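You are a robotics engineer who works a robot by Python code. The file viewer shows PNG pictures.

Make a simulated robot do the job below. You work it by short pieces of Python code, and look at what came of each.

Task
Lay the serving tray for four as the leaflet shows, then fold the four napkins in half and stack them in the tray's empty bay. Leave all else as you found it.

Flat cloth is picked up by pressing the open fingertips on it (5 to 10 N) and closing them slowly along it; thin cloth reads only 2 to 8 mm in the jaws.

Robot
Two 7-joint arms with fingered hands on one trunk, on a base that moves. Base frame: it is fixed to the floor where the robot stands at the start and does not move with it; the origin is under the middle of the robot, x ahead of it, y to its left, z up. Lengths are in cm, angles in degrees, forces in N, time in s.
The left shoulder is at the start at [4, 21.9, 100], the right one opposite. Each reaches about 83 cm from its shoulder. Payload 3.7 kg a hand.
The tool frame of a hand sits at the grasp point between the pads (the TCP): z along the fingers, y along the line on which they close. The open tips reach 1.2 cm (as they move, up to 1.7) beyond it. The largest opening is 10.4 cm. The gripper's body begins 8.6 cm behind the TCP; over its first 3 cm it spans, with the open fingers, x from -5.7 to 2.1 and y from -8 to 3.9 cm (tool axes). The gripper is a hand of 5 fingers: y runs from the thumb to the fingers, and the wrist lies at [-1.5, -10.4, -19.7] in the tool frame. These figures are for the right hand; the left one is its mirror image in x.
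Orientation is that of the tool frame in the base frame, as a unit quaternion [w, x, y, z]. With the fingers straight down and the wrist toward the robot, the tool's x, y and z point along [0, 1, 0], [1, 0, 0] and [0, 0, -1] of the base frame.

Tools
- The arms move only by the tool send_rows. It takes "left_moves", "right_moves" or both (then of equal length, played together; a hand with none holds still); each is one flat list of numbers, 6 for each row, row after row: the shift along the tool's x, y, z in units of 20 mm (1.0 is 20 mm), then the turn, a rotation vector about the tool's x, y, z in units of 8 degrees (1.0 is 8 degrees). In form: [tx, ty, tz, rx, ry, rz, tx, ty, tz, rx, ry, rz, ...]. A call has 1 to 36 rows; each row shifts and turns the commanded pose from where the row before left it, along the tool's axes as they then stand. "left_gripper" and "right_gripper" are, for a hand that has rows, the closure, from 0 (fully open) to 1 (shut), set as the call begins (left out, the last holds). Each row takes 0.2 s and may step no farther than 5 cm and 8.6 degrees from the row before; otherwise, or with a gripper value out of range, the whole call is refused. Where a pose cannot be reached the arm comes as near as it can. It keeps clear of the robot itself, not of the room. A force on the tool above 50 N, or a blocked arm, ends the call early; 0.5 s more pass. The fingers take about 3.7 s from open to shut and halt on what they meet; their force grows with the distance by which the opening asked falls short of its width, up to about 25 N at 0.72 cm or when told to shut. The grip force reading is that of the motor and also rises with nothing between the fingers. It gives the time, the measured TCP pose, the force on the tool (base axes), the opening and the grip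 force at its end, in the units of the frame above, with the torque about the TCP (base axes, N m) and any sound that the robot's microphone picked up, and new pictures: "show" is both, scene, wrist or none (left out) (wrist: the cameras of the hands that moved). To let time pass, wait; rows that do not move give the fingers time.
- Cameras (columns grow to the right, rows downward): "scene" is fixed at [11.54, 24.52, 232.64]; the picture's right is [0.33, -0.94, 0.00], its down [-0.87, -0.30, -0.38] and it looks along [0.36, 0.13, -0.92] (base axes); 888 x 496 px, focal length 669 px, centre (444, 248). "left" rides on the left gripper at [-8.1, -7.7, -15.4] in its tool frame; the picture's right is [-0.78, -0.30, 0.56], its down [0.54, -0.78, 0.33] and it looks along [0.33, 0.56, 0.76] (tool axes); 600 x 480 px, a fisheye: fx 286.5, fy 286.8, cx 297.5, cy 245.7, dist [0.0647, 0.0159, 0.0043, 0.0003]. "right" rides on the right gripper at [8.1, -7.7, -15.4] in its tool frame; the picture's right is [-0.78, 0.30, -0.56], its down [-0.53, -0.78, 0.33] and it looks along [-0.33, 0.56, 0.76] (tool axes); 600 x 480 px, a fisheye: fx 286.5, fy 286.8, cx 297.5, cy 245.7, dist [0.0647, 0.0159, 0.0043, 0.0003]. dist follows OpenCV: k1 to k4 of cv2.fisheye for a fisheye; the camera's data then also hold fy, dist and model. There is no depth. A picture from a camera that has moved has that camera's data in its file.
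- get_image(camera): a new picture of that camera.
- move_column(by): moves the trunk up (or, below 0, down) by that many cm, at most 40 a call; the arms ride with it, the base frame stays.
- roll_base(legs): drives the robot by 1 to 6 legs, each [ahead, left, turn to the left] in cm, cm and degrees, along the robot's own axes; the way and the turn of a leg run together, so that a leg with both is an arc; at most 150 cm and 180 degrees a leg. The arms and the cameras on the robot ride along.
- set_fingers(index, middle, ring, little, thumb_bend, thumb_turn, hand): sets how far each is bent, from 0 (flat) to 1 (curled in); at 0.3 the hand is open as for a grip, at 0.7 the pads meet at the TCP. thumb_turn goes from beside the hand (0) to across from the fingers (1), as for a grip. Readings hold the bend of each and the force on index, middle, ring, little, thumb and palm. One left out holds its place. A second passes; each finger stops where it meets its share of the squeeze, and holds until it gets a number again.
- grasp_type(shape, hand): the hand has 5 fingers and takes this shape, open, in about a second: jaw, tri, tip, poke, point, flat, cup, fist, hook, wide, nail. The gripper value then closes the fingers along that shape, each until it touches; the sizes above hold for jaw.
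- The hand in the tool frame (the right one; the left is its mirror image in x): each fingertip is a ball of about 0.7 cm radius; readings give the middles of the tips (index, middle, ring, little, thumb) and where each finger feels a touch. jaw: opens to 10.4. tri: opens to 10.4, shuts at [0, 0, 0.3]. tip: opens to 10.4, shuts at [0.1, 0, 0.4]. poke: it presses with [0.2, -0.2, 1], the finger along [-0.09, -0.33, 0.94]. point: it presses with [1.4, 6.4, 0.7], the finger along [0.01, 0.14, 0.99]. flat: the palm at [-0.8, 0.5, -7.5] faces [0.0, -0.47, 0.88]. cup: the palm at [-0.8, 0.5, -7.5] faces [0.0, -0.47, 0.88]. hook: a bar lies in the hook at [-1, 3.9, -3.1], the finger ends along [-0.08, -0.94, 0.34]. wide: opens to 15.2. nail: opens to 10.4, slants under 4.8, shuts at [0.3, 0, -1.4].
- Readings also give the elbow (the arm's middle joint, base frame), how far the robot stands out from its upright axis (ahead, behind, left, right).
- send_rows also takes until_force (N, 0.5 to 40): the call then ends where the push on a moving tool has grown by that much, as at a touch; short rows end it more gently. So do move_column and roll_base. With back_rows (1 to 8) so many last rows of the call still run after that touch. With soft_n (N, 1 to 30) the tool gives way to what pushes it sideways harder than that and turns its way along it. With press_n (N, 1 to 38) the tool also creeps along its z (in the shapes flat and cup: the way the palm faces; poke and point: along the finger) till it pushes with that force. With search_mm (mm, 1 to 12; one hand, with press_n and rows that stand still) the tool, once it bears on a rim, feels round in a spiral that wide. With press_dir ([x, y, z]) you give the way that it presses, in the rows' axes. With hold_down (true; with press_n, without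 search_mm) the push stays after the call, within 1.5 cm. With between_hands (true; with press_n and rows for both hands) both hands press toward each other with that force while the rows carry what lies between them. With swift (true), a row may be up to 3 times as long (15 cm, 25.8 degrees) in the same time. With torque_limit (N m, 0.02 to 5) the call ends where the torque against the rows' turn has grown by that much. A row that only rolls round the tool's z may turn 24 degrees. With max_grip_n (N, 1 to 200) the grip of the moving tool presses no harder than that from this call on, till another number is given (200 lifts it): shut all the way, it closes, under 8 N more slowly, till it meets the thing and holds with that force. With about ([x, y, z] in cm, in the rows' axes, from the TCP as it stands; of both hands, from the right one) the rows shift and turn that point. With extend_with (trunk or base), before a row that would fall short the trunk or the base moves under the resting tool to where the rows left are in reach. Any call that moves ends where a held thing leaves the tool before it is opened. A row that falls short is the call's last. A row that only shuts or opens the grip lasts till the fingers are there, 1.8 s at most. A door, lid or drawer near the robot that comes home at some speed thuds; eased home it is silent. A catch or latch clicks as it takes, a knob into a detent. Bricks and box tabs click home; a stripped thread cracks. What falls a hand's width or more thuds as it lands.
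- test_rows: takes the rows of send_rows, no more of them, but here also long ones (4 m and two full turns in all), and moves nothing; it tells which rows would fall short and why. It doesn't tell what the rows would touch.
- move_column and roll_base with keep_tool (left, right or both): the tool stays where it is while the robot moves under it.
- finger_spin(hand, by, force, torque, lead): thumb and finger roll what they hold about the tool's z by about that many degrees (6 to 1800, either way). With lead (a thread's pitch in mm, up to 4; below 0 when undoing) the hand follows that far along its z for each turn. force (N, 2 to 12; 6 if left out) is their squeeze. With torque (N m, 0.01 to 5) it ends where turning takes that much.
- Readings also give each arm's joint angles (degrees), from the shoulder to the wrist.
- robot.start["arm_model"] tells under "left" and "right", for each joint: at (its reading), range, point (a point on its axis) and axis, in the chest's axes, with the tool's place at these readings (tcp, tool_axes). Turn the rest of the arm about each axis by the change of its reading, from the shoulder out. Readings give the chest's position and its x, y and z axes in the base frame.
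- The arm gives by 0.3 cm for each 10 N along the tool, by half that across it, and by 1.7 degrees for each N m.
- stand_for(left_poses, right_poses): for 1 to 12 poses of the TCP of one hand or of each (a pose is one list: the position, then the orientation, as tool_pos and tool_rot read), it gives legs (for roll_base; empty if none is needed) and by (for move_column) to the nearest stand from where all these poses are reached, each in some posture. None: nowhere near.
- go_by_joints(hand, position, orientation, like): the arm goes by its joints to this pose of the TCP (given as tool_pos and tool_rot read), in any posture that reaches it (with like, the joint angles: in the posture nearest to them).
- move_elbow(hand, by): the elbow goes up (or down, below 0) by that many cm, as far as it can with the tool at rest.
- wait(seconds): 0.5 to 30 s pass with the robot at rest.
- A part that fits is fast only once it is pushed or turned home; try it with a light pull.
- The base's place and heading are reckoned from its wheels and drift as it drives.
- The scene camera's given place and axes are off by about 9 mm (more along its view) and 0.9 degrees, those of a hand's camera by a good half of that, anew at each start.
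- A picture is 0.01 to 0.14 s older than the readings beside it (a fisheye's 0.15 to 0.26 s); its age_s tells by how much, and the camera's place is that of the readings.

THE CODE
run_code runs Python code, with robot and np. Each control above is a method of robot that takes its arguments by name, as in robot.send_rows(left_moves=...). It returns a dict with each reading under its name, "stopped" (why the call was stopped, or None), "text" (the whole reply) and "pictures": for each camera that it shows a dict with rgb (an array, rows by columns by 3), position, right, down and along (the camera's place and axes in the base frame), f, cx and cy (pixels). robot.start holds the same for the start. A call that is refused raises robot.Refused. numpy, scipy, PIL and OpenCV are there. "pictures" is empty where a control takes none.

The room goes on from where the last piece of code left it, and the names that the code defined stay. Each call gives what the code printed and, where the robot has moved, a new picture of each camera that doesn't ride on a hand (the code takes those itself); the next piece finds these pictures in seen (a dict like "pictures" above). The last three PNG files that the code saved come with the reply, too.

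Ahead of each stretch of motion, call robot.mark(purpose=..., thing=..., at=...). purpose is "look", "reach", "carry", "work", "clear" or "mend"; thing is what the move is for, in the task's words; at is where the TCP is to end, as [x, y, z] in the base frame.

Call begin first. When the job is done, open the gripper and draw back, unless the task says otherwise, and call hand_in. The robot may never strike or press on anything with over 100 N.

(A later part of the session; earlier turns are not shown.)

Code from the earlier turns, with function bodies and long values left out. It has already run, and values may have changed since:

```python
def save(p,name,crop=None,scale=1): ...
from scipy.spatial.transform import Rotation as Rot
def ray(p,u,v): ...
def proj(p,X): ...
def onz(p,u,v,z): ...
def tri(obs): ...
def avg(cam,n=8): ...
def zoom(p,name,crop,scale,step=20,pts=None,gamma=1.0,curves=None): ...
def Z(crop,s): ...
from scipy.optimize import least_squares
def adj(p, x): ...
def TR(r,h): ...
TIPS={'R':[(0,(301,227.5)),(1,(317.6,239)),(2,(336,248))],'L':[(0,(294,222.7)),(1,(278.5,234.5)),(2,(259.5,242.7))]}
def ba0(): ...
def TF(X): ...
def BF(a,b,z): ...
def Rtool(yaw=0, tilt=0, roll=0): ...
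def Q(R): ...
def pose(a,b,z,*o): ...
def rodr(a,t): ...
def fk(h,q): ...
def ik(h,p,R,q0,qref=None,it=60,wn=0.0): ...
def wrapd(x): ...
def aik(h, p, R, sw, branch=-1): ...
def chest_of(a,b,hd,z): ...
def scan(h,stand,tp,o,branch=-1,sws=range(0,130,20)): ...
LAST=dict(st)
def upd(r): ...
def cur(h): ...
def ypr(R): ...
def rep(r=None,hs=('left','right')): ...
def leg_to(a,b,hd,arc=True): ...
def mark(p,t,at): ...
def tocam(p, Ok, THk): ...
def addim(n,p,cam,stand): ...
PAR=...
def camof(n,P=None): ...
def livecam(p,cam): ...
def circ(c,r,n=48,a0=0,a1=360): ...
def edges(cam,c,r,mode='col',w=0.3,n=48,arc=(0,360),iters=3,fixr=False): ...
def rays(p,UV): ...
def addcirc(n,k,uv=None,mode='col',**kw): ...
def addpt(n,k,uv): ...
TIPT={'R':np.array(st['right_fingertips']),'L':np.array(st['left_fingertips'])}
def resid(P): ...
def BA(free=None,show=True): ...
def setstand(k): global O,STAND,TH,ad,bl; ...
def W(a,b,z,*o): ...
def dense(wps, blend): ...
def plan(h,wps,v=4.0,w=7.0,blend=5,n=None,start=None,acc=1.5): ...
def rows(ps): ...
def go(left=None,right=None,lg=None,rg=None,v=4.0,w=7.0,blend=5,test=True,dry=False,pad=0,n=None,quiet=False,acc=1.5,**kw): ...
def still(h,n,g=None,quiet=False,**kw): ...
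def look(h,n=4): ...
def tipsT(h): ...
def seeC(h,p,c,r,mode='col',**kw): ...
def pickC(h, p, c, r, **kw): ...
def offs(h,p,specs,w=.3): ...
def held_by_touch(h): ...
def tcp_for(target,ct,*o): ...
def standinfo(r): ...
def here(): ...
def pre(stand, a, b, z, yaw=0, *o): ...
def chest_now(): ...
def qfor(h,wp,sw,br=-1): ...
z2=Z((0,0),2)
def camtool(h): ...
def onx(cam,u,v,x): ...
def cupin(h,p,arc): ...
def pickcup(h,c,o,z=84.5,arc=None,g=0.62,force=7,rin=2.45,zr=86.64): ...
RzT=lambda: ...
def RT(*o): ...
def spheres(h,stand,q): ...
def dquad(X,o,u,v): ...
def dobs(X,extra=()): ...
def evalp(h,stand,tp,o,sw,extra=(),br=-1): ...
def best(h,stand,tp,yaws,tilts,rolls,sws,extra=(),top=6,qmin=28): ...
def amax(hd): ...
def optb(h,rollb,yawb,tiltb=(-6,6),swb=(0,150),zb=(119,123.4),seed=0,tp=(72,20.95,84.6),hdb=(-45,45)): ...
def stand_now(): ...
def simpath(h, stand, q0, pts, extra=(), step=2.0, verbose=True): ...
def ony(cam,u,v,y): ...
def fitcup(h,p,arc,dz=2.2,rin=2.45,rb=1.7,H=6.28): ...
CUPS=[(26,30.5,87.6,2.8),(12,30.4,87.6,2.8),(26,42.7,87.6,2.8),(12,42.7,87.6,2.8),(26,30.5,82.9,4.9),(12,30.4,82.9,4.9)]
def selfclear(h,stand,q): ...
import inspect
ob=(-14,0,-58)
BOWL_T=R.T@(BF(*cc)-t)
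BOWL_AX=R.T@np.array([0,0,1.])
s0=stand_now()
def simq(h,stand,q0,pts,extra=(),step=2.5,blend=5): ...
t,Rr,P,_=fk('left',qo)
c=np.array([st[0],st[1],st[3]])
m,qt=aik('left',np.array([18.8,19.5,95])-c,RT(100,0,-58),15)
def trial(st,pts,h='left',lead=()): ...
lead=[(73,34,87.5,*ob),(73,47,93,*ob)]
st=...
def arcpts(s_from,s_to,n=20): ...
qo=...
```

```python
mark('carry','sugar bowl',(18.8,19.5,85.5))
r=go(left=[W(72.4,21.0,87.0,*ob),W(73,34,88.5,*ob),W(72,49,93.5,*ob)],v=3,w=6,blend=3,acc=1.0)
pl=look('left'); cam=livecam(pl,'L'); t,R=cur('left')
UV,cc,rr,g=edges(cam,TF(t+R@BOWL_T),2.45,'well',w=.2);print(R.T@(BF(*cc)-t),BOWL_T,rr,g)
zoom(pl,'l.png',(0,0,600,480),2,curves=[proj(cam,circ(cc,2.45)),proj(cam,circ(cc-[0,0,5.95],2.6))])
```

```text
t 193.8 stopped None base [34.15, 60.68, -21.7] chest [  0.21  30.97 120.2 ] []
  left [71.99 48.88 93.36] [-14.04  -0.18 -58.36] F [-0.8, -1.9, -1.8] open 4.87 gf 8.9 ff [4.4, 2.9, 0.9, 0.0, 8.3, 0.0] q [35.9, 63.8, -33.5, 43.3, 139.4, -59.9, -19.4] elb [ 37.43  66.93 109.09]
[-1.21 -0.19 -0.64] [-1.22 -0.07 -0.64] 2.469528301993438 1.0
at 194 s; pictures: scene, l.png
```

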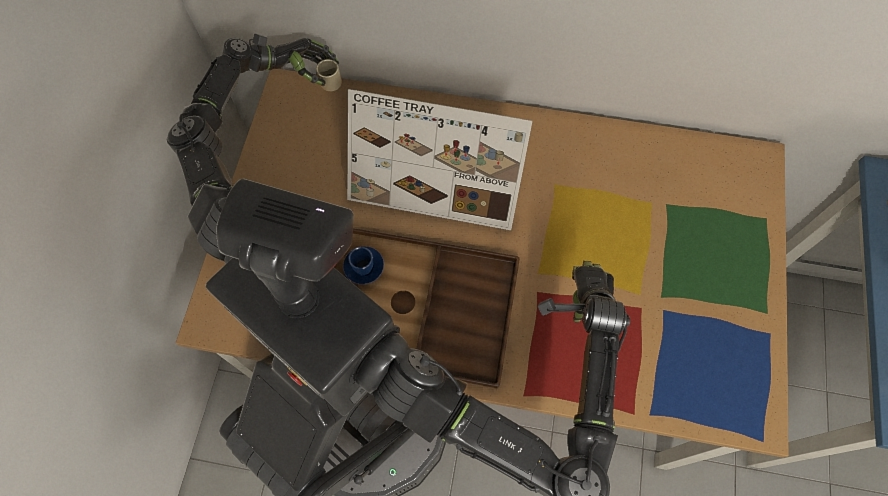

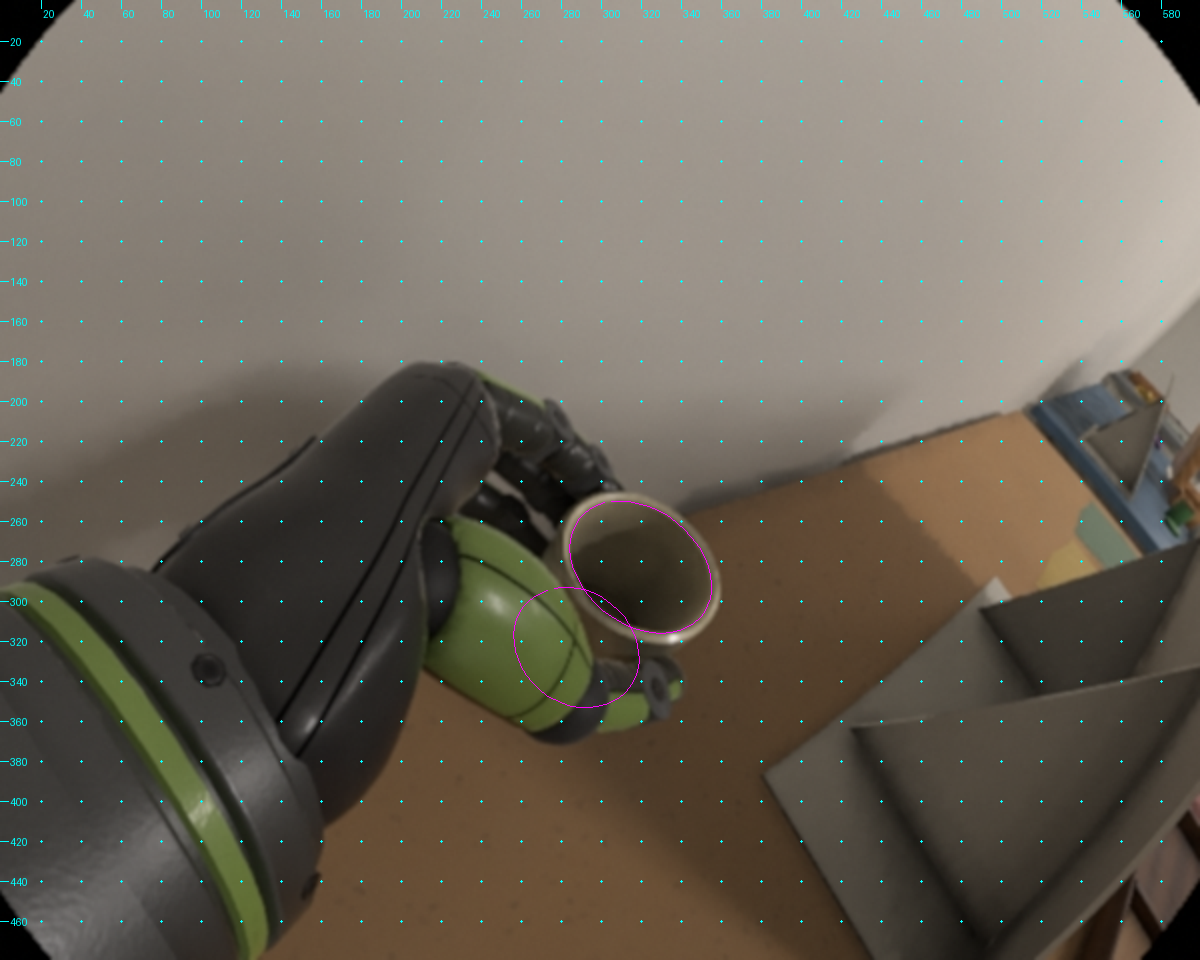

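```python
mark('carry','sugar bowl',(18.8,19.5,85.5))
r=upd(robot.roll_base(legs=[leg_to(-21.5,1,0)]));rep(r)
pl=look('left');pr=look('right')
def marks(cam):
    return [proj(cam,PAR['P'+k][None])[0] for k in ('lfTL','lfTR','lfBL','lfBR','rFL','rFR','rNL','rNR','yFL','yFR','yNL','yNR','gNL','gFL','bFL','knob') if 'P'+k in PAR]
for p_,c_,nm in ((pl,'L','l.png'),(pr,'R','r.png')):
    cam=livecam(p_,c_)
    zoom(p_,nm,(0,0,600,480),2,pts=marks(cam),curves=[proj(cam,circ(PAR['CwS'][:3],PAR['CwS'][3])),proj(cam,circ(PAR['Clid'][:3],PAR['Clid'][3]))])
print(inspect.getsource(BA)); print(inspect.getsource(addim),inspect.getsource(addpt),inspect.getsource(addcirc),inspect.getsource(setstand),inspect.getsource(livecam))
```

```text
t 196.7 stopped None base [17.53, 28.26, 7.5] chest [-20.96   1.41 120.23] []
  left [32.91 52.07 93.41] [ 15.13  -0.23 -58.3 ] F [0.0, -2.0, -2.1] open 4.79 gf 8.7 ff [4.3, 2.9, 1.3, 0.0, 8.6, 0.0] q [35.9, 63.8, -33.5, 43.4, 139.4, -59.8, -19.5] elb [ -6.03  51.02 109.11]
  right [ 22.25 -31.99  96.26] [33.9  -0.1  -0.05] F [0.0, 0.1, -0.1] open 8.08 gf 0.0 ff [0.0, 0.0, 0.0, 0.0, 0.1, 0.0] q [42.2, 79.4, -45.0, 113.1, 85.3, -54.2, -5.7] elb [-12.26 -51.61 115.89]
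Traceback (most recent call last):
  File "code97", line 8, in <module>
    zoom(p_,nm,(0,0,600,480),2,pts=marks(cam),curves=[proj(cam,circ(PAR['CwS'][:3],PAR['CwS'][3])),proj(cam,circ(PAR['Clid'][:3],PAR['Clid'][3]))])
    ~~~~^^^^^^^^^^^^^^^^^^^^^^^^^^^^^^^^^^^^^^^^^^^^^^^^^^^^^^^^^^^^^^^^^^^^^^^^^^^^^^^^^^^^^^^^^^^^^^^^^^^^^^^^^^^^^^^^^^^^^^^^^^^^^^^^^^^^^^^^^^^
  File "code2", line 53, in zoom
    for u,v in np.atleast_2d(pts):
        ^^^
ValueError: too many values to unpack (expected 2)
at 197 s; pictures: scene
```

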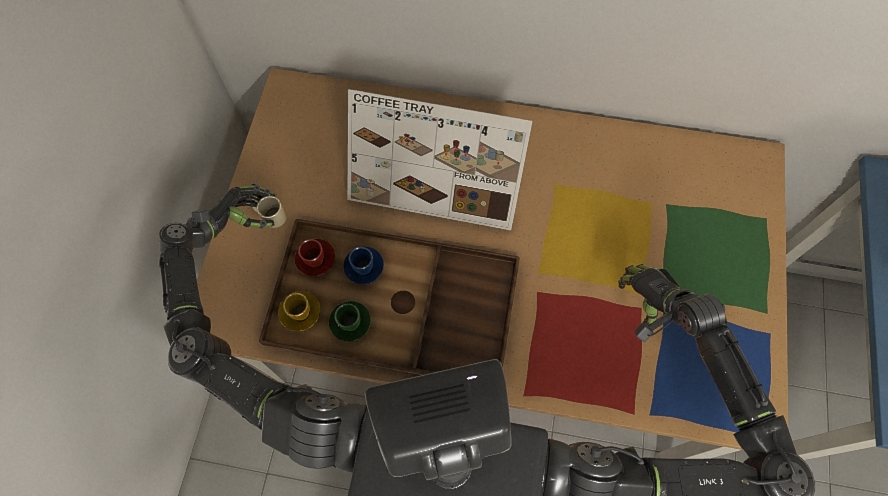

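```python
KS=[k for k in ('lfTL','lfTR','lfBL','lfBR','rFL','rFR','rNL','rNR','yFL','yFR','yNL','yNR','gNL','gFL','gNR','gFR','bFL','bFR','knob') if 'P'+k in PAR]
def marks(cam):
    return proj(cam,np.array([PAR['P'+k] for k in KS]))
for p_,c_,nm in ((pl,'L','l.png'),(pr,'R','r.png')):
    cam=livecam(p_,c_)
    zoom(p_,nm,(0,0,600,480),2,pts=marks(cam),curves=[proj(cam,circ(PAR['CwS'][:3],PAR['CwS'][3])),proj(cam,circ(PAR['Clid'][:3],PAR['Clid'][3]))])
    print({k:(2*u).round().tolist() for k,u in zip(KS,marks(cam))})
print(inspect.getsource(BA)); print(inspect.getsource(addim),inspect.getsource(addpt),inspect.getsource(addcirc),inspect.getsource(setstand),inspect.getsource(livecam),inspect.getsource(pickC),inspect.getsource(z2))
```

```text
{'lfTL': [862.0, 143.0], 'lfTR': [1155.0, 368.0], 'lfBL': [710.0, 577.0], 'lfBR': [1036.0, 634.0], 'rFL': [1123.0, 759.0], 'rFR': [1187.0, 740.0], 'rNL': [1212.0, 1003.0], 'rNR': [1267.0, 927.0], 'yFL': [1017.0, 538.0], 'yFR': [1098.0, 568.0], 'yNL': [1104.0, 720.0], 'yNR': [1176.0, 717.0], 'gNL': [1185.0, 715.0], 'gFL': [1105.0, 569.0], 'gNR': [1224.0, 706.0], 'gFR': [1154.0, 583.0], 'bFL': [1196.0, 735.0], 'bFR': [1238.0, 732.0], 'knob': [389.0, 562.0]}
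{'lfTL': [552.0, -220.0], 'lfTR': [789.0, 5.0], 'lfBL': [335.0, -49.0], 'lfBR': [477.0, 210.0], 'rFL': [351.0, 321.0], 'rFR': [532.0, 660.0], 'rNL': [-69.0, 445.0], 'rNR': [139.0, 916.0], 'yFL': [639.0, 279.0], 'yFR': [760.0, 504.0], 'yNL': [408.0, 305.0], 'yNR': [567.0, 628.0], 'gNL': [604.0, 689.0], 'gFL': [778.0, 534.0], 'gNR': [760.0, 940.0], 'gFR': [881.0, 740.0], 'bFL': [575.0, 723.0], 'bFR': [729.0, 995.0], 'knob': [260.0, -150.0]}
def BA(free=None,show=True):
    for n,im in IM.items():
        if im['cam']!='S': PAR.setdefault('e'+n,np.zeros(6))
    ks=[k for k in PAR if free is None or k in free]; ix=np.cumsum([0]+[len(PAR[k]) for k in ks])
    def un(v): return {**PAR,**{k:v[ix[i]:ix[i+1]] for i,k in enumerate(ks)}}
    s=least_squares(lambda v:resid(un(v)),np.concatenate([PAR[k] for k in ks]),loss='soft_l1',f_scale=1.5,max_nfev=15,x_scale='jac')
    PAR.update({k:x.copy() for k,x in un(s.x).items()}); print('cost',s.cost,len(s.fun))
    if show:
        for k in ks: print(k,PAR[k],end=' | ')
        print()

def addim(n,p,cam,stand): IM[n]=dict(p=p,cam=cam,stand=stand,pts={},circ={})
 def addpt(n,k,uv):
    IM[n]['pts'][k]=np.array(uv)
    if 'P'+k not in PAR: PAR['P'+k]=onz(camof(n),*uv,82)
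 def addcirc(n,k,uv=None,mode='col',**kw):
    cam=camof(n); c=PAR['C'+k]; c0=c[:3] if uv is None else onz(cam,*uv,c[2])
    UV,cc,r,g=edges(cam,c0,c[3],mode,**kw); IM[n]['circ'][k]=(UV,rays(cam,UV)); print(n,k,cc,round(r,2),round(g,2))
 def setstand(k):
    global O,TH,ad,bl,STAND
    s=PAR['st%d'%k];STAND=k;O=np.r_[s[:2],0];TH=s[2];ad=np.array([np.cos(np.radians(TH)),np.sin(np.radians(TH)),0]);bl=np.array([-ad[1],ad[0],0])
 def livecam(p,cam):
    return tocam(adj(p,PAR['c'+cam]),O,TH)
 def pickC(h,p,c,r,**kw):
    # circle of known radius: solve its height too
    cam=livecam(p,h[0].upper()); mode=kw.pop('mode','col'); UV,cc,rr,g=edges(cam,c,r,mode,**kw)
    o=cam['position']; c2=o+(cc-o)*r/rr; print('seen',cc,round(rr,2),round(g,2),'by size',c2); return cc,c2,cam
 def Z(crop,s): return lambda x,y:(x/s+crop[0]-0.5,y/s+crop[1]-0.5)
at 197 s; pictures: l.png, r.png
```

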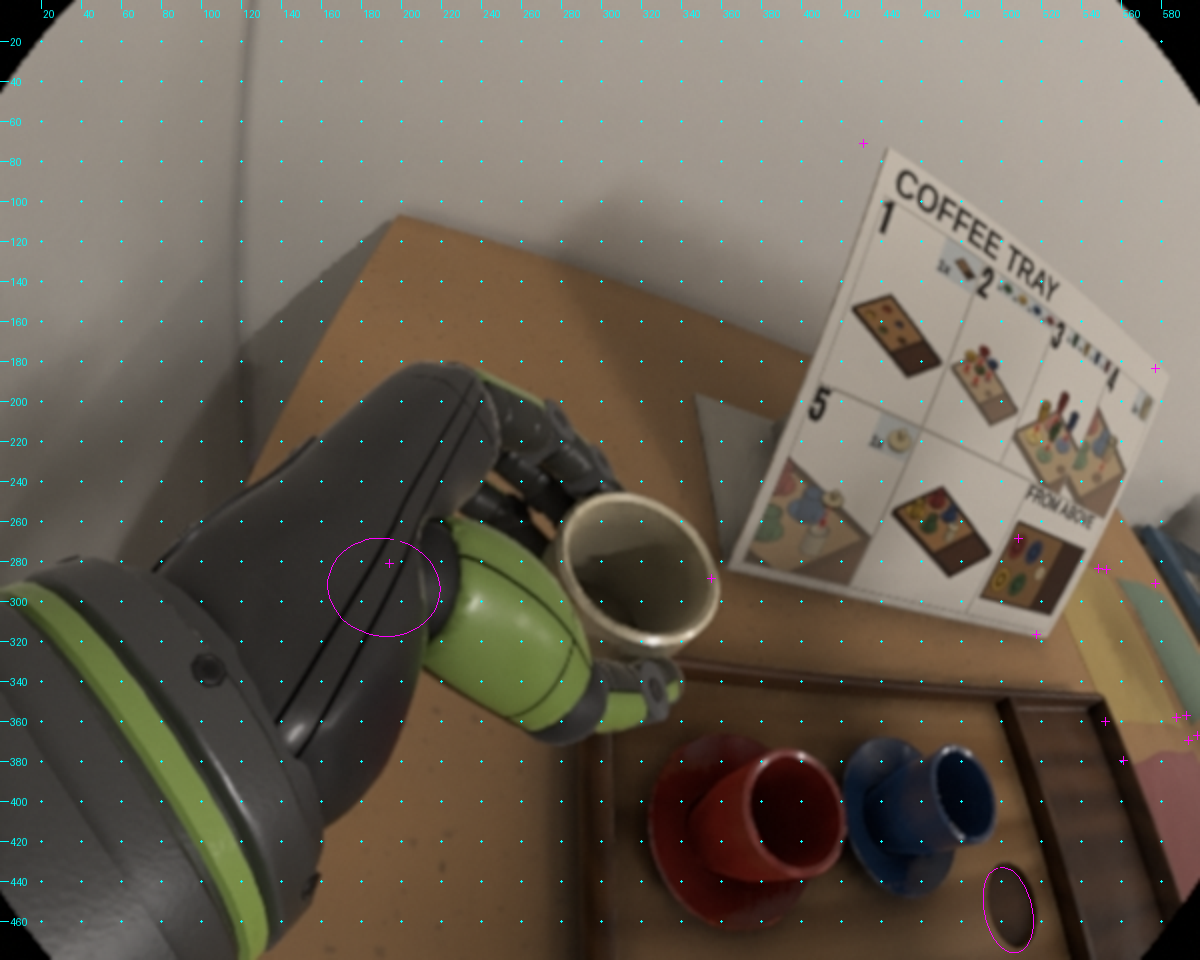

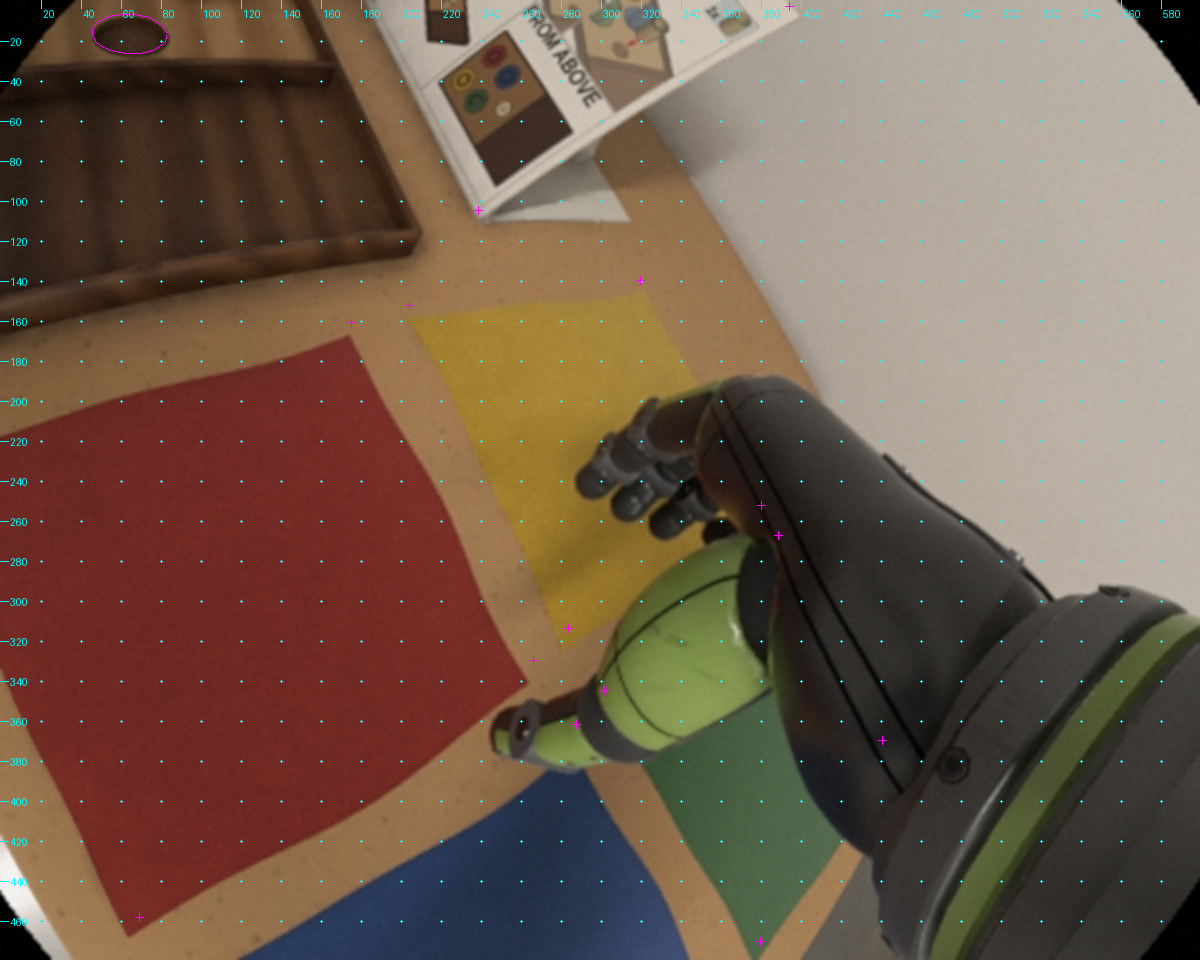

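```python
PAR['st7']=PAR['st6'].copy()
addim('L40',pl,'L',7);addim('R40',pr,'R',7)
for k,xy in dict(lfTL=(887,147),lfTR=(1170,374),lfBL=(727,568),lfBR=(1046,638),tabFL=(398,214),plL=(697,394)).items(): addpt('L40',k,z2(*xy))
for k,xy in dict(rFL=(349,335),rFR=(528,682),rNR=(128,937),yFL=(645,292),yNL=(408,318),yNR=(562,650),plR=(630,221),lfBR=(481,217)).items(): addpt('R40',k,z2(*xy))
BA(free=['st7','eL40','eR40']);setstand(7);print(PAR['st6']);rep()
for p_,c_,nm in ((pl,'L','l.png'),(pr,'R','r.png')):
    cam=livecam(p_,c_)
    zoom(p_,nm,(0,0,600,480),2,pts=marks(cam),curves=[proj(cam,circ(PAR['CwS'][:3],PAR['CwS'][3])),proj(cam,circ(PAR['Clid'][:3],PAR['Clid'][3]))])
st=stand_now();t,Rr,P,_=fk('left',LAST['left_joint angles'])
for sw in (25,32,40):
    m,q=aik('left',t,Rr,sw)
    for via in [[(30,40,100,55,0,-58)],[(34,42,99,50,0,-58),(26,28,97,82,0,-58)],[(35,43,98,50,0,-58),(28,27,96,82,0,-58)]]:
        res,Qs=simq('left',st,q,via+[(18.8,19.5,92,100,0,-58),(18.8,19.5,85.5,100,0,-58)],CUPS)
        print(sw,round(fk('left',q)[2][3][2]-P[3][2],1),res,Qs[:,5].max().round())
```

```text
Traceback (most recent call last):
  File "code14", line 113, in BA
    s=least_squares(lambda v:resid(un(v)),np.concatenate([PAR[k] for k in ks]),loss='soft_l1',f_scale=1.5,max_nfev=15,x_scale='jac')
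  File "code14", line 113, in <lambda>
    s=least_squares(lambda v:resid(un(v)),np.concatenate([PAR[k] for k in ks]),loss='soft_l1',f_scale=1.5,max_nfev=15,x_scale='jac')
                             ~~~~~^^^^^^^
  File "code14", line 102, in resid
    p,R=TR(st,h); cam=adj(C0[c],P['c'+c])
        ~~^^^^^^
  File "code5", line 30, in TR
    def TR(r,h): return np.array(r[h+'_tool_pos'],float),Rot.from_quat(np.roll(r[h+'_tool_rot'],-1)).as_matrix()
                                 ~^^^^^^^^^^^^^^^
TypeError: tuple indices must be integers or slices, not str
at 197 s; pictures: none, as the robot has not moved
```

```python
import dis,types
def gnames(co):
    s={i.argval for i in dis.get_instructions(co) if i.opname=='LOAD_GLOBAL'}
    for k in co.co_consts:
        if isinstance(k,types.CodeType): s|=gnames(k)
    return s
G=globals();used={}
for n,f in list(G.items()):
    if isinstance(f,types.FunctionType) and f.__globals__ is G:
        for g_ in gnames(f.__code__):
            if g_ in G and not callable(G[g_]) and not isinstance(G[g_],types.ModuleType): used.setdefault(g_,[]).append(n)
print(used)
```

```text
{'robot': ['avg', 'mark', 'go', 'still', 'camtool', 'trial'], 'v0': ['ba0'], 'C0': ['ba0', 'resid'], 'P0': ['ba0'], 'st': ['ba0', 'resid'], 'flat': ['ba0'], 'OBS0': ['ba0'], 'TIPS': ['ba0', 'resid'], 'bl': ['TF', 'BF'], 'ad': ['TF', 'BF', 'setstand'], 'O': ['TF', 'BF', 'livecam'], 'TH': ['Rtool', 'standinfo', 'chest_of', 'ypr', 'leg_to', 'livecam', 'setstand', 'tcp_for', 'here', 'RzT'], 'LAST': ['standinfo', 'upd', 'cur', 'rep', 'leg_to', 'tipsT', 'held_by_touch', 'here', 'chest_now', 'stand_now', 'fitcup', 'f'], 'MOD': ['fk', 'ik', 'aik', 'simpath', 'simq'], 'WR': ['aik'], 'IM': ['addim', 'camof', 'addcirc', 'addpt', 'resid', 'BA'], 'PAR': ['camof', 'livecam',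 'addcirc', 'addpt', 'BA', 'setstand', 'offs', 'camtool', 'marks'], 'O0': ['resid'], 'TIPT': ['resid'], 'EXTRA': ['resid'], 'TH0': ['resid'], 'HS': ['spheres'], 'BV': ['dobs'], 'BR': ['dobs'], 'BU': ['dobs'], 'KS': ['marks']}
at 197 s; pictures: none, as the robot has not moved
```

```python
st=robot.start
print(TIPT['R'][0],TIPS['R'][:1], np.sum(resid(PAR)**2))
BA(free=['st7','eL40','eR40']);setstand(7);print(PAR['st6']);rep()
for p_,c_,nm in ((pl,'L','l.png'),(pr,'R','r.png')):
    cam=livecam(p_,c_)
    zoom(p_,nm,(0,0,600,480),2,pts=marks(cam),curves=[proj(cam,circ(PAR['CwS'][:3],PAR['CwS'][3])),proj(cam,circ(PAR['Clid'][:3],PAR['Clid'][3]))])
sn=stand_now();t,Rr,P,_=fk('left',LAST['left_joint angles'])
for sw in (25,32,40):
    m,q=aik('left',t,Rr,sw)
    for via in [[(30,40,100,55,0,-58)],[(34,42,99,50,0,-58),(26,28,97,82,0,-58)],[(35,43,98,50,0,-58),(28,27,96,82,0,-58)]]:
        res,Qs=simq('left',sn,q,via+[(18.8,19.5,92,100,0,-58),(18.8,19.5,85.5,100,0,-58)],CUPS)
        print(sw,round(fk('left',q)[2][3][2]-P[3][2],1),res,Qs[:,5].max().round())
```

```text
[0.62 5.77 0.34] [(0, (301, 227.5))] 2640.46894623286
cost 140.05005492003968 2848
st7 [38.59 29.34  7.36] | eL40 [-0.04  0.21  0.2  -0.54 -0.17 -0.49] | eR40 [ 0.   -0.06 -0.   -0.31  0.03  0.03] | 
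[38.85 29.85  8.56]
t 196.7 stopped None base [17.53, 28.26, 7.5] chest [-20.66   1.44 120.23] []
  left [32.14 53.21 93.41] [ 16.33  -0.23 -58.3 ] F [0.0, -2.0, -2.1] open 4.79 gf 8.7 ff [4.3, 2.9, 1.3, 0.0, 8.6, 0.0] q [35.9, 63.8, -33.5, 43.4, 139.4, -59.8, -19.5] elb [ -6.77  51.35 109.11]
  right [ 23.24 -31.05  96.26] [35.1  -0.1  -0.05] F [0.0, 0.1, -0.1] open 8.08 gf 0.0 ff [0.0, 0.0, 0.0, 0.0, 0.1, 0.0] q [42.2, 79.4, -45.0, 113.1, 85.3, -54.2, -5.7] elb [-10.85 -51.38 115.89]
25 -5.0 {'q': array([-17., -11., -27., 114., -78., -79., 140.]), 'clear': np.float64(0.9), 'marg': 8, 'err': np.float64(0.0), 'self': np.float64(-5.4), 'dq': 17, 'n': 21} -38.0
25 -5.0 {'q': array([-14.,  -7., -30., 114., -75., -84., 141.]), 'clear': np.float64(0.9), 'marg': 11, 'err': np.float64(0.0), 'self': np.float64(-3.9), 'dq': 17, 'n': 22} -39.0
25 -5.0 {'q': array([-15.,  -8., -28., 114., -76., -82., 140.]), 'clear': np.float64(0.9), 'marg': 13, 'err': np.float64(0.0), 'self': np.float64(-4.4), 'dq': 17, 'n': 22} -38.0
32 -4.3 {'q': array([-13.,  -5., -31., 114., -74., -86., 141.]), 'clear': np.float64(0.9), 'marg': 8, 'err': np.float64(0.0), 'self': np.float64(-3.9), 'dq': 25, 'n': 21} -26.0
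32 -4.3 {'q': array([-11.,  -1., -35., 114., -71., -91., 143.]), 'clear': np.float64(0.9), 'marg': 11, 'err': np.float64(0.0), 'self': np.float64(-3.9), 'dq': 23, 'n': 22} -28.0
32 -4.3 {'q': array([-12.,  -2., -33., 114., -72., -89., 142.]), 'clear': np.float64(0.9), 'marg': 15, 'err': np.float64(0.0), 'self': np.float64(-3.9), 'dq': 22, 'n': 22} -28.0
40 -3.4 {'q': array([-66., 147.,  56., 144., 164., 115.,  13.]), 'clear': np.float64(7.2), 'marg': 0, 'err': np.float64(65.0), 'self': np.float64(7.3), 'dq': 31, 'n': 21} 115.0
40 -3.4 {'q': array([ -6.,   6., -41., 114., -66., -99., 146.]), 'clear': np.float64(0.9), 'marg': 11, 'err': np.float64(0.0), 'self': np.float64(-3.1), 'dq': 38, 'n': 22} -13.0
40 -3.4 {'q': array([ -7.,   4., -40., 114., -67., -98., 145.]), 'clear': np.float64(0.9), 'marg': 14, 'err': np.float64(0.0), 'self': np.float64(-3.5), 'dq': 35, 'n': 22} -14.0
at 197 s; pictures: l.png, r.png
```

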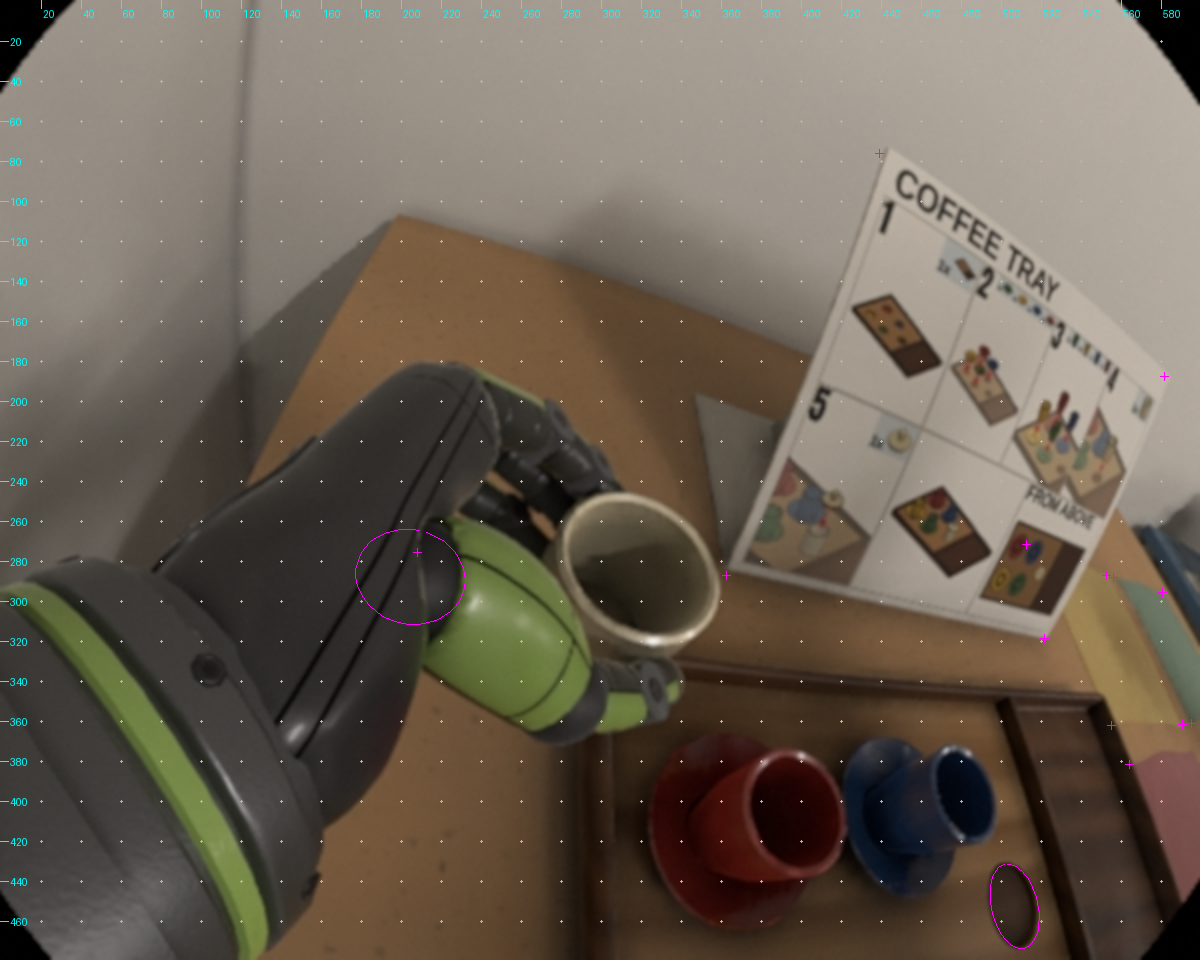

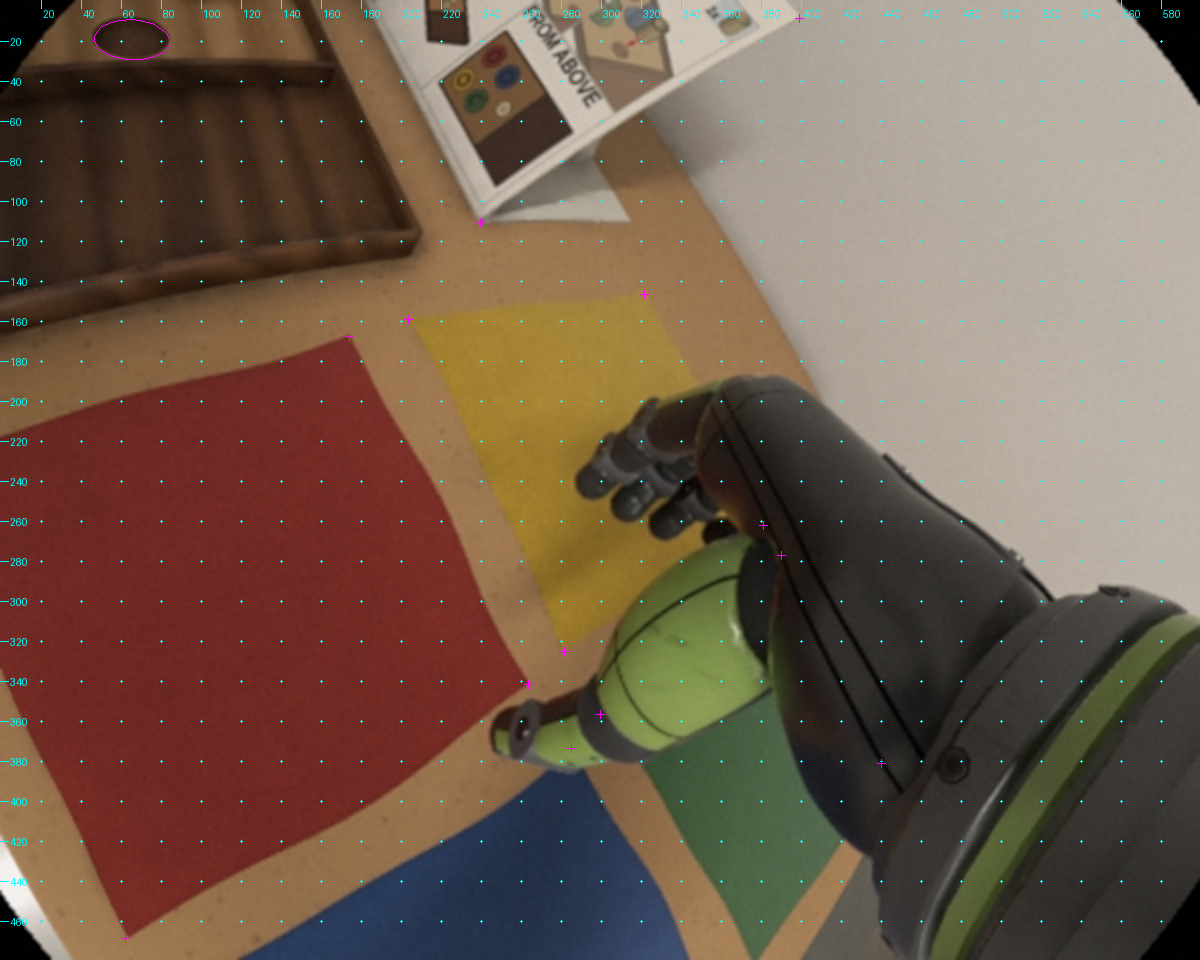

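```python
mark('carry','sugar bowl',(18.8,19.5,85.5))
r=upd(robot.move_elbow(hand='left',by=-4.5));rep(r,['left'])
pts=[(35,43,98,50,0,-58),(28,30,96.5,80,0,-58),(22,26,94,93,0,-58)]
res,Qs=simq('left',stand_now(),LAST['left_joint angles'],pts,CUPS);print(res,Qs[:,5].max())
go(left=[W(*p) for p in pts+[(18.8,19.5,90,100,0,-58),(18.8,19.5,85.5,100,0,-58)]],dry=True,v=3,w=6)
if res['err']<.5 and res['dq']<30:
    r=go(left=[W(*p) for p in pts],v=3,w=6,acc=1.0)
    pl=look('left'); cam=livecam(pl,'L'); t,R=cur('left')
    UV,cc,rr,g=edges(cam,TF(t+R@BOWL_T),2.45,'well',w=.2);print(R.T@(BF(*cc)-t),BOWL_T,rr,g)
    zoom(pl,'l.png',(0,0,600,480),2,curves=[proj(cam,circ(cc,2.45)),proj(cam,circ(cc-[0,0,5.95],2.6)),proj(cam,circ(PAR['CwS'][:3],PAR['CwS'][3]))])
```

```text
t 197.9 stopped None base [17.53, 28.25, 7.5] chest [-20.6    1.47 120.14] []
  left [32.24 53.29 93.35] [ 16.46  -0.2  -58.28] F [0.3, -2.0, -2.0] open 4.79 gf 8.7 ff [4.8, 3.0, 0.8, 0.0, 8.5, 0.0] q [30.0, 53.4, 0.6, 43.5, 107.5, -69.6, -12.1] elb [ -5.7   48.79 104.81]
{'q': array([ -6.,   5., -23., 131., -55., -89., 121.]), 'clear': np.float64(3.8), 'marg': 12, 'err': np.float64(0.0), 'self': np.float64(0.8), 'dq': 23, 'n': 17} -26.1352334620058
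19 every row is in reach
t 201.6 stopped None base [17.53, 28.25, 7.5] chest [-20.71   1.28 120.21] []
  left [21.87 25.89 94.12] [ 92.75  -0.23 -58.  ] F [0.6, -0.9, -0.3] open 4.72 gf 8.8 ff [5.3, 2.9, 0.8, 0.0, 8.8, 0.1] q [-1.7, 13.5, -28.8, 131.6, -51.1, -96.5, 126.4] elb [-16.    29.76  89.21]
[-1.22 -0.28 -0.63] [-1.22 -0.07 -0.64] 2.4550137385757687 1.0
at 202 s; pictures: scene, l.png
```

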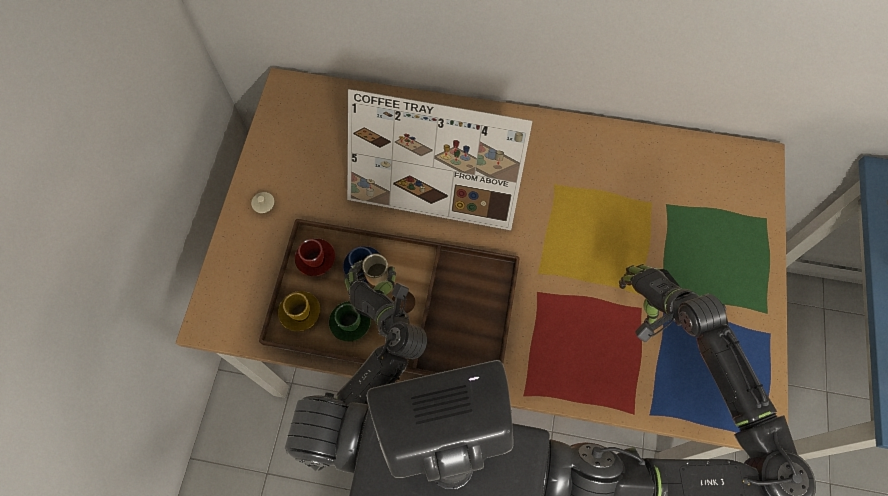

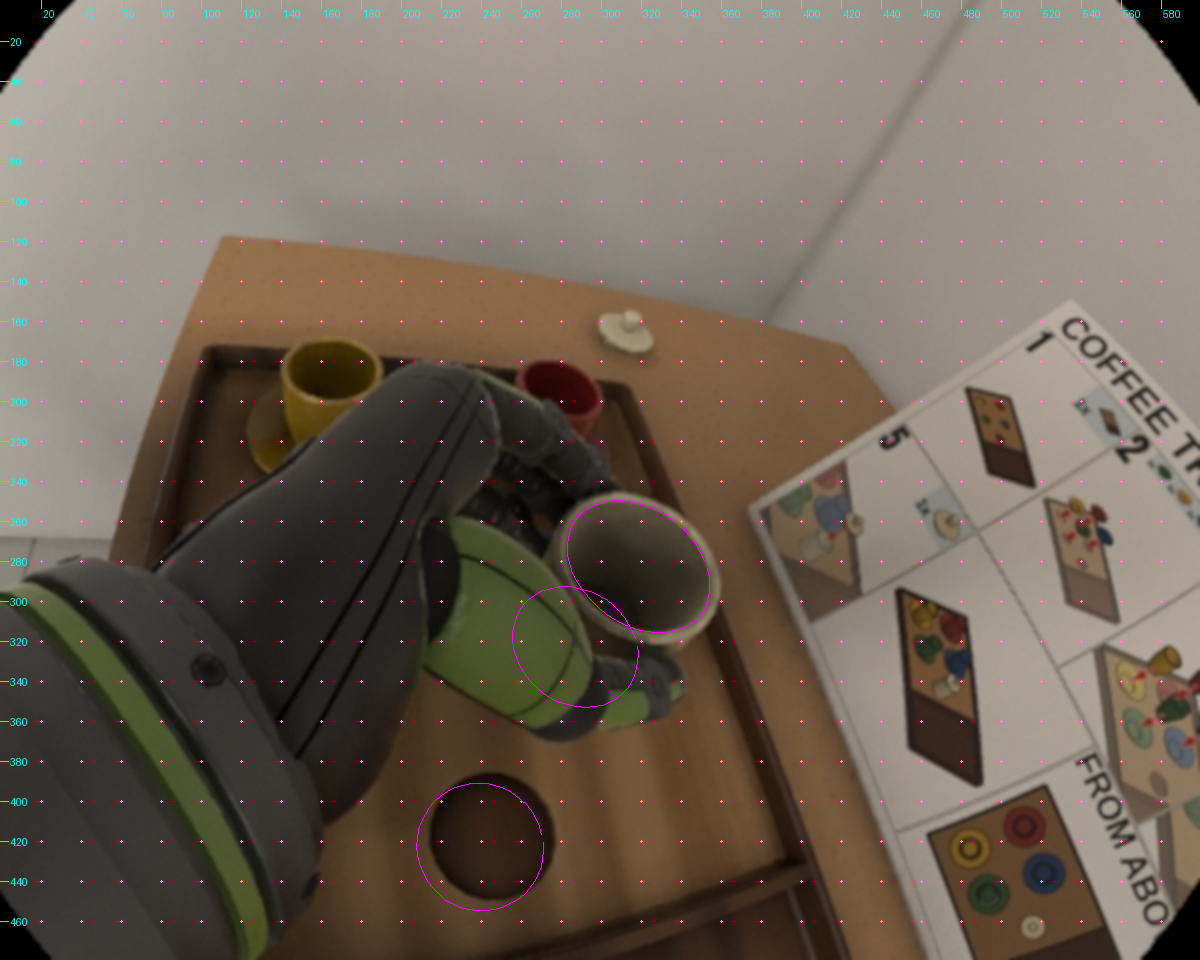

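```python
pl=look('left',8);cam=livecam(pl,'L');t,R=cur('left')
UV,cw,rw,g=edges(cam,PAR['CwS'][:3]+[.4,.5,0],2.87,'well',w=.25);print('well',cw,rw,g, 'by size',cam['position']+(cw-cam['position'])*2.87/rw)
UV,cc,rr,g=edges(cam,TF(t+R@BOWL_T),2.45,'well',w=.2,n=96);print(cc,rr,g)
# 3D circle fit
D=rays(cam,UV)@np.array([cam['right'],cam['down'],cam['along']]);o_=cam['position']
def f3(x):
    n=np.array([x[3],x[4],1]);n/=np.linalg.norm(n);s=((x[:3]-o_)@n)/(D@n);X=o_+D*s[:,None];return np.linalg.norm(X-x[:3],axis=1)-2.45
so=least_squares(f3,np.r_[cc,0,0]);print(so.x,np.degrees(so.x[3:]),np.std(so.fun))
print(LAST['left_touch'],tipsT('left'))
zoom(pl,'l.png',(240,220,400,380),7,gamma=0.7,curves=[proj(cam,circ(cc,2.8)),proj(cam,circ(cc-[0,0,3],2.75)),proj(cam,circ(cc-[0,0,5.95],2.65))])
ps=avg('scene',8);zoom(ps,'s.png',(320,230,440,340),8,gamma=.7)
```

```text
well [19.37 19.89 81.41] 2.9045575382594255 1.0 by size [19.29 19.86 81.74]
[21.99 25.62 95.49] 2.45917741715212 1.0
[22.01 25.65 95.45 -0.03  0.01] [-1.75  0.53] 0.03470961153778508
[[-0.52, 2.59, 0.37], [1.09, 2.59, 0.48], [2.55, 2.18, 0.25], None, [0.03, -2.96, 0.19]] [[22.32 28.99 94.36]
 [21.63 28.89 92.91]
 [20.3  28.56 91.72]
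 [18.52 28.35 91.19]
 [22.36 22.4  93.98]]
at 202 s; pictures: l.png, s.png
```

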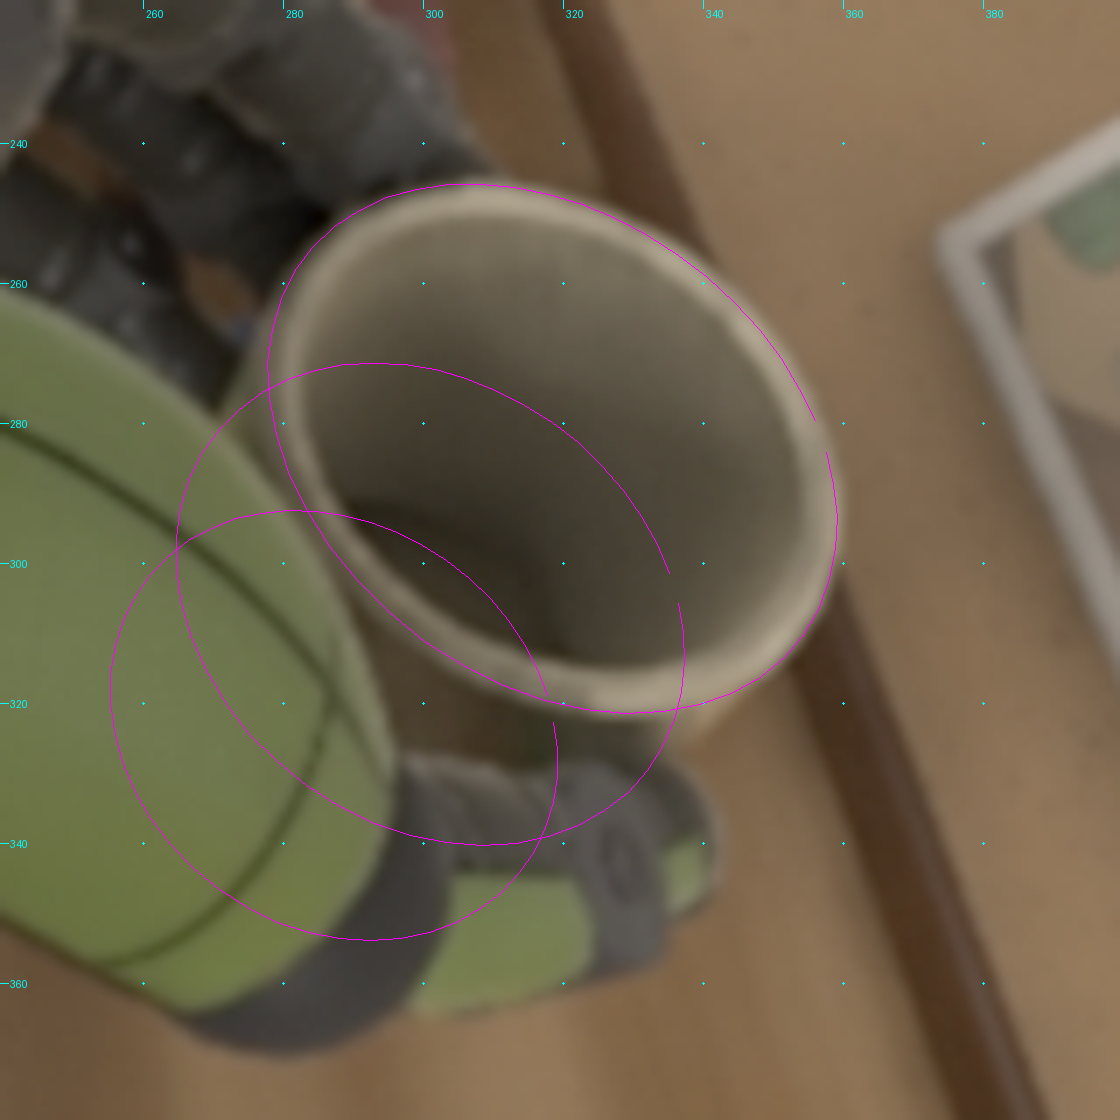

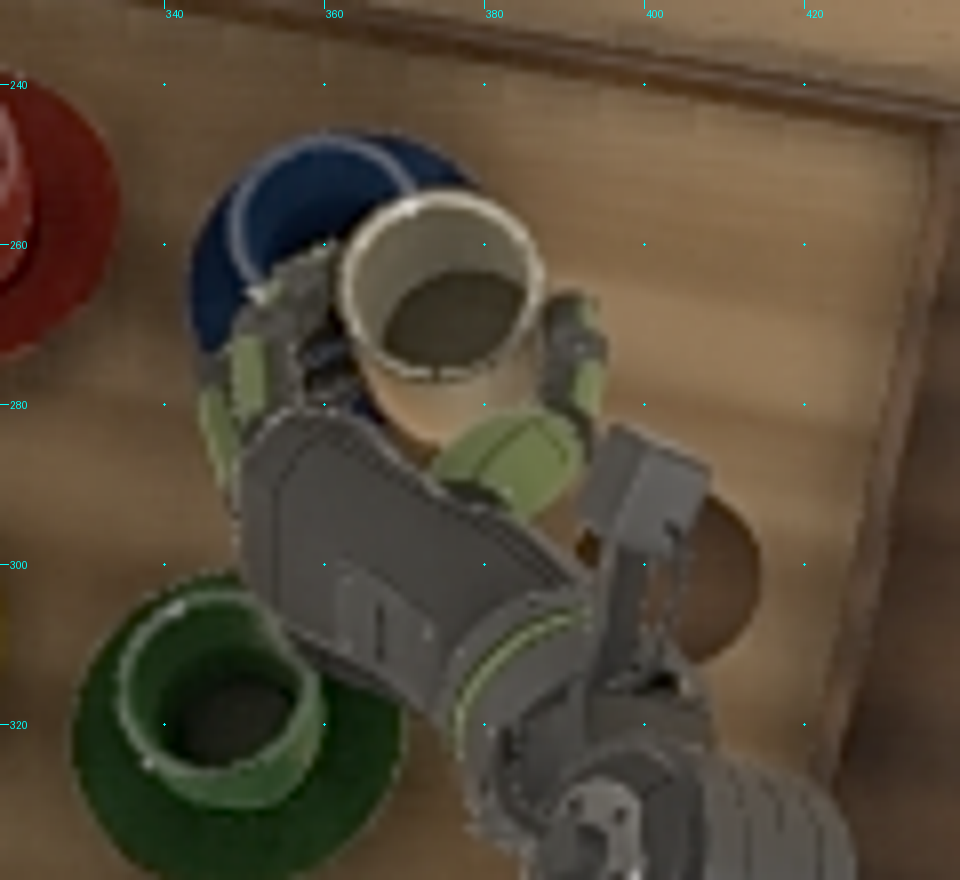

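```python
BOWL_T=R.T@(BF(*cc)-t);op=(101,0,-58)
Pw=tcp_for([19.33,19.88,86.9],BOWL_T,*op);print(Pw)
pts=[(Pw[0],Pw[1]+.2,91.5,*op),(Pw[0],Pw[1],87.0,*op)]
print(simq('left',stand_now(),LAST['left_joint angles'],pts,CUPS,blend=2)[0])
r=go(left=[W(*p) for p in pts],v=2.2,w=5,blend=2,acc=.8)
pl=look('left');cam=livecam(pl,'L');t,R=cur('left')
UV,cc,rr,g=edges(cam,TF(t+R@BOWL_T),2.45,'well',w=.2,n=96);print(cc,rr,g)
zoom(pl,'l.png',(0,0,600,480),2,curves=[proj(cam,circ(cc,2.45)),proj(cam,circ([19.33,19.88,81.4],2.87))])
ps=avg('scene',8);zoom(ps,'s.png',(320,240,460,370),7,gamma=.7)
```

```text
[19.17 20.14 85.53]
{'q': array([ -5.,   5., -39., 116., -66., -99., 143.]), 'clear': np.float64(1.3), 'marg': 13, 'err': np.float64(0.0), 'self': np.float64(-3.0), 'dq': 6, 'n': 6}
t 204.4 stopped None base [17.53, 28.25, 7.5] chest [-20.75   1.2  120.25] []
  left [19.21 20.31 86.93] [101.15   0.38 -58.13] F [0.5, -1.0, 0.0] open 4.72 gf 9.1 ff [4.8, 3.1, 0.8, 0.0, 8.5, 0.0] q [-5.3, 4.2, -38.4, 115.5, -66.8, -98.9, 142.6] elb [-18.21  24.39  88.6 ]
[19.35 20.01 88.3 ] 2.4860787067557055 1.0
at 204 s; pictures: scene, l.png, s.png
```

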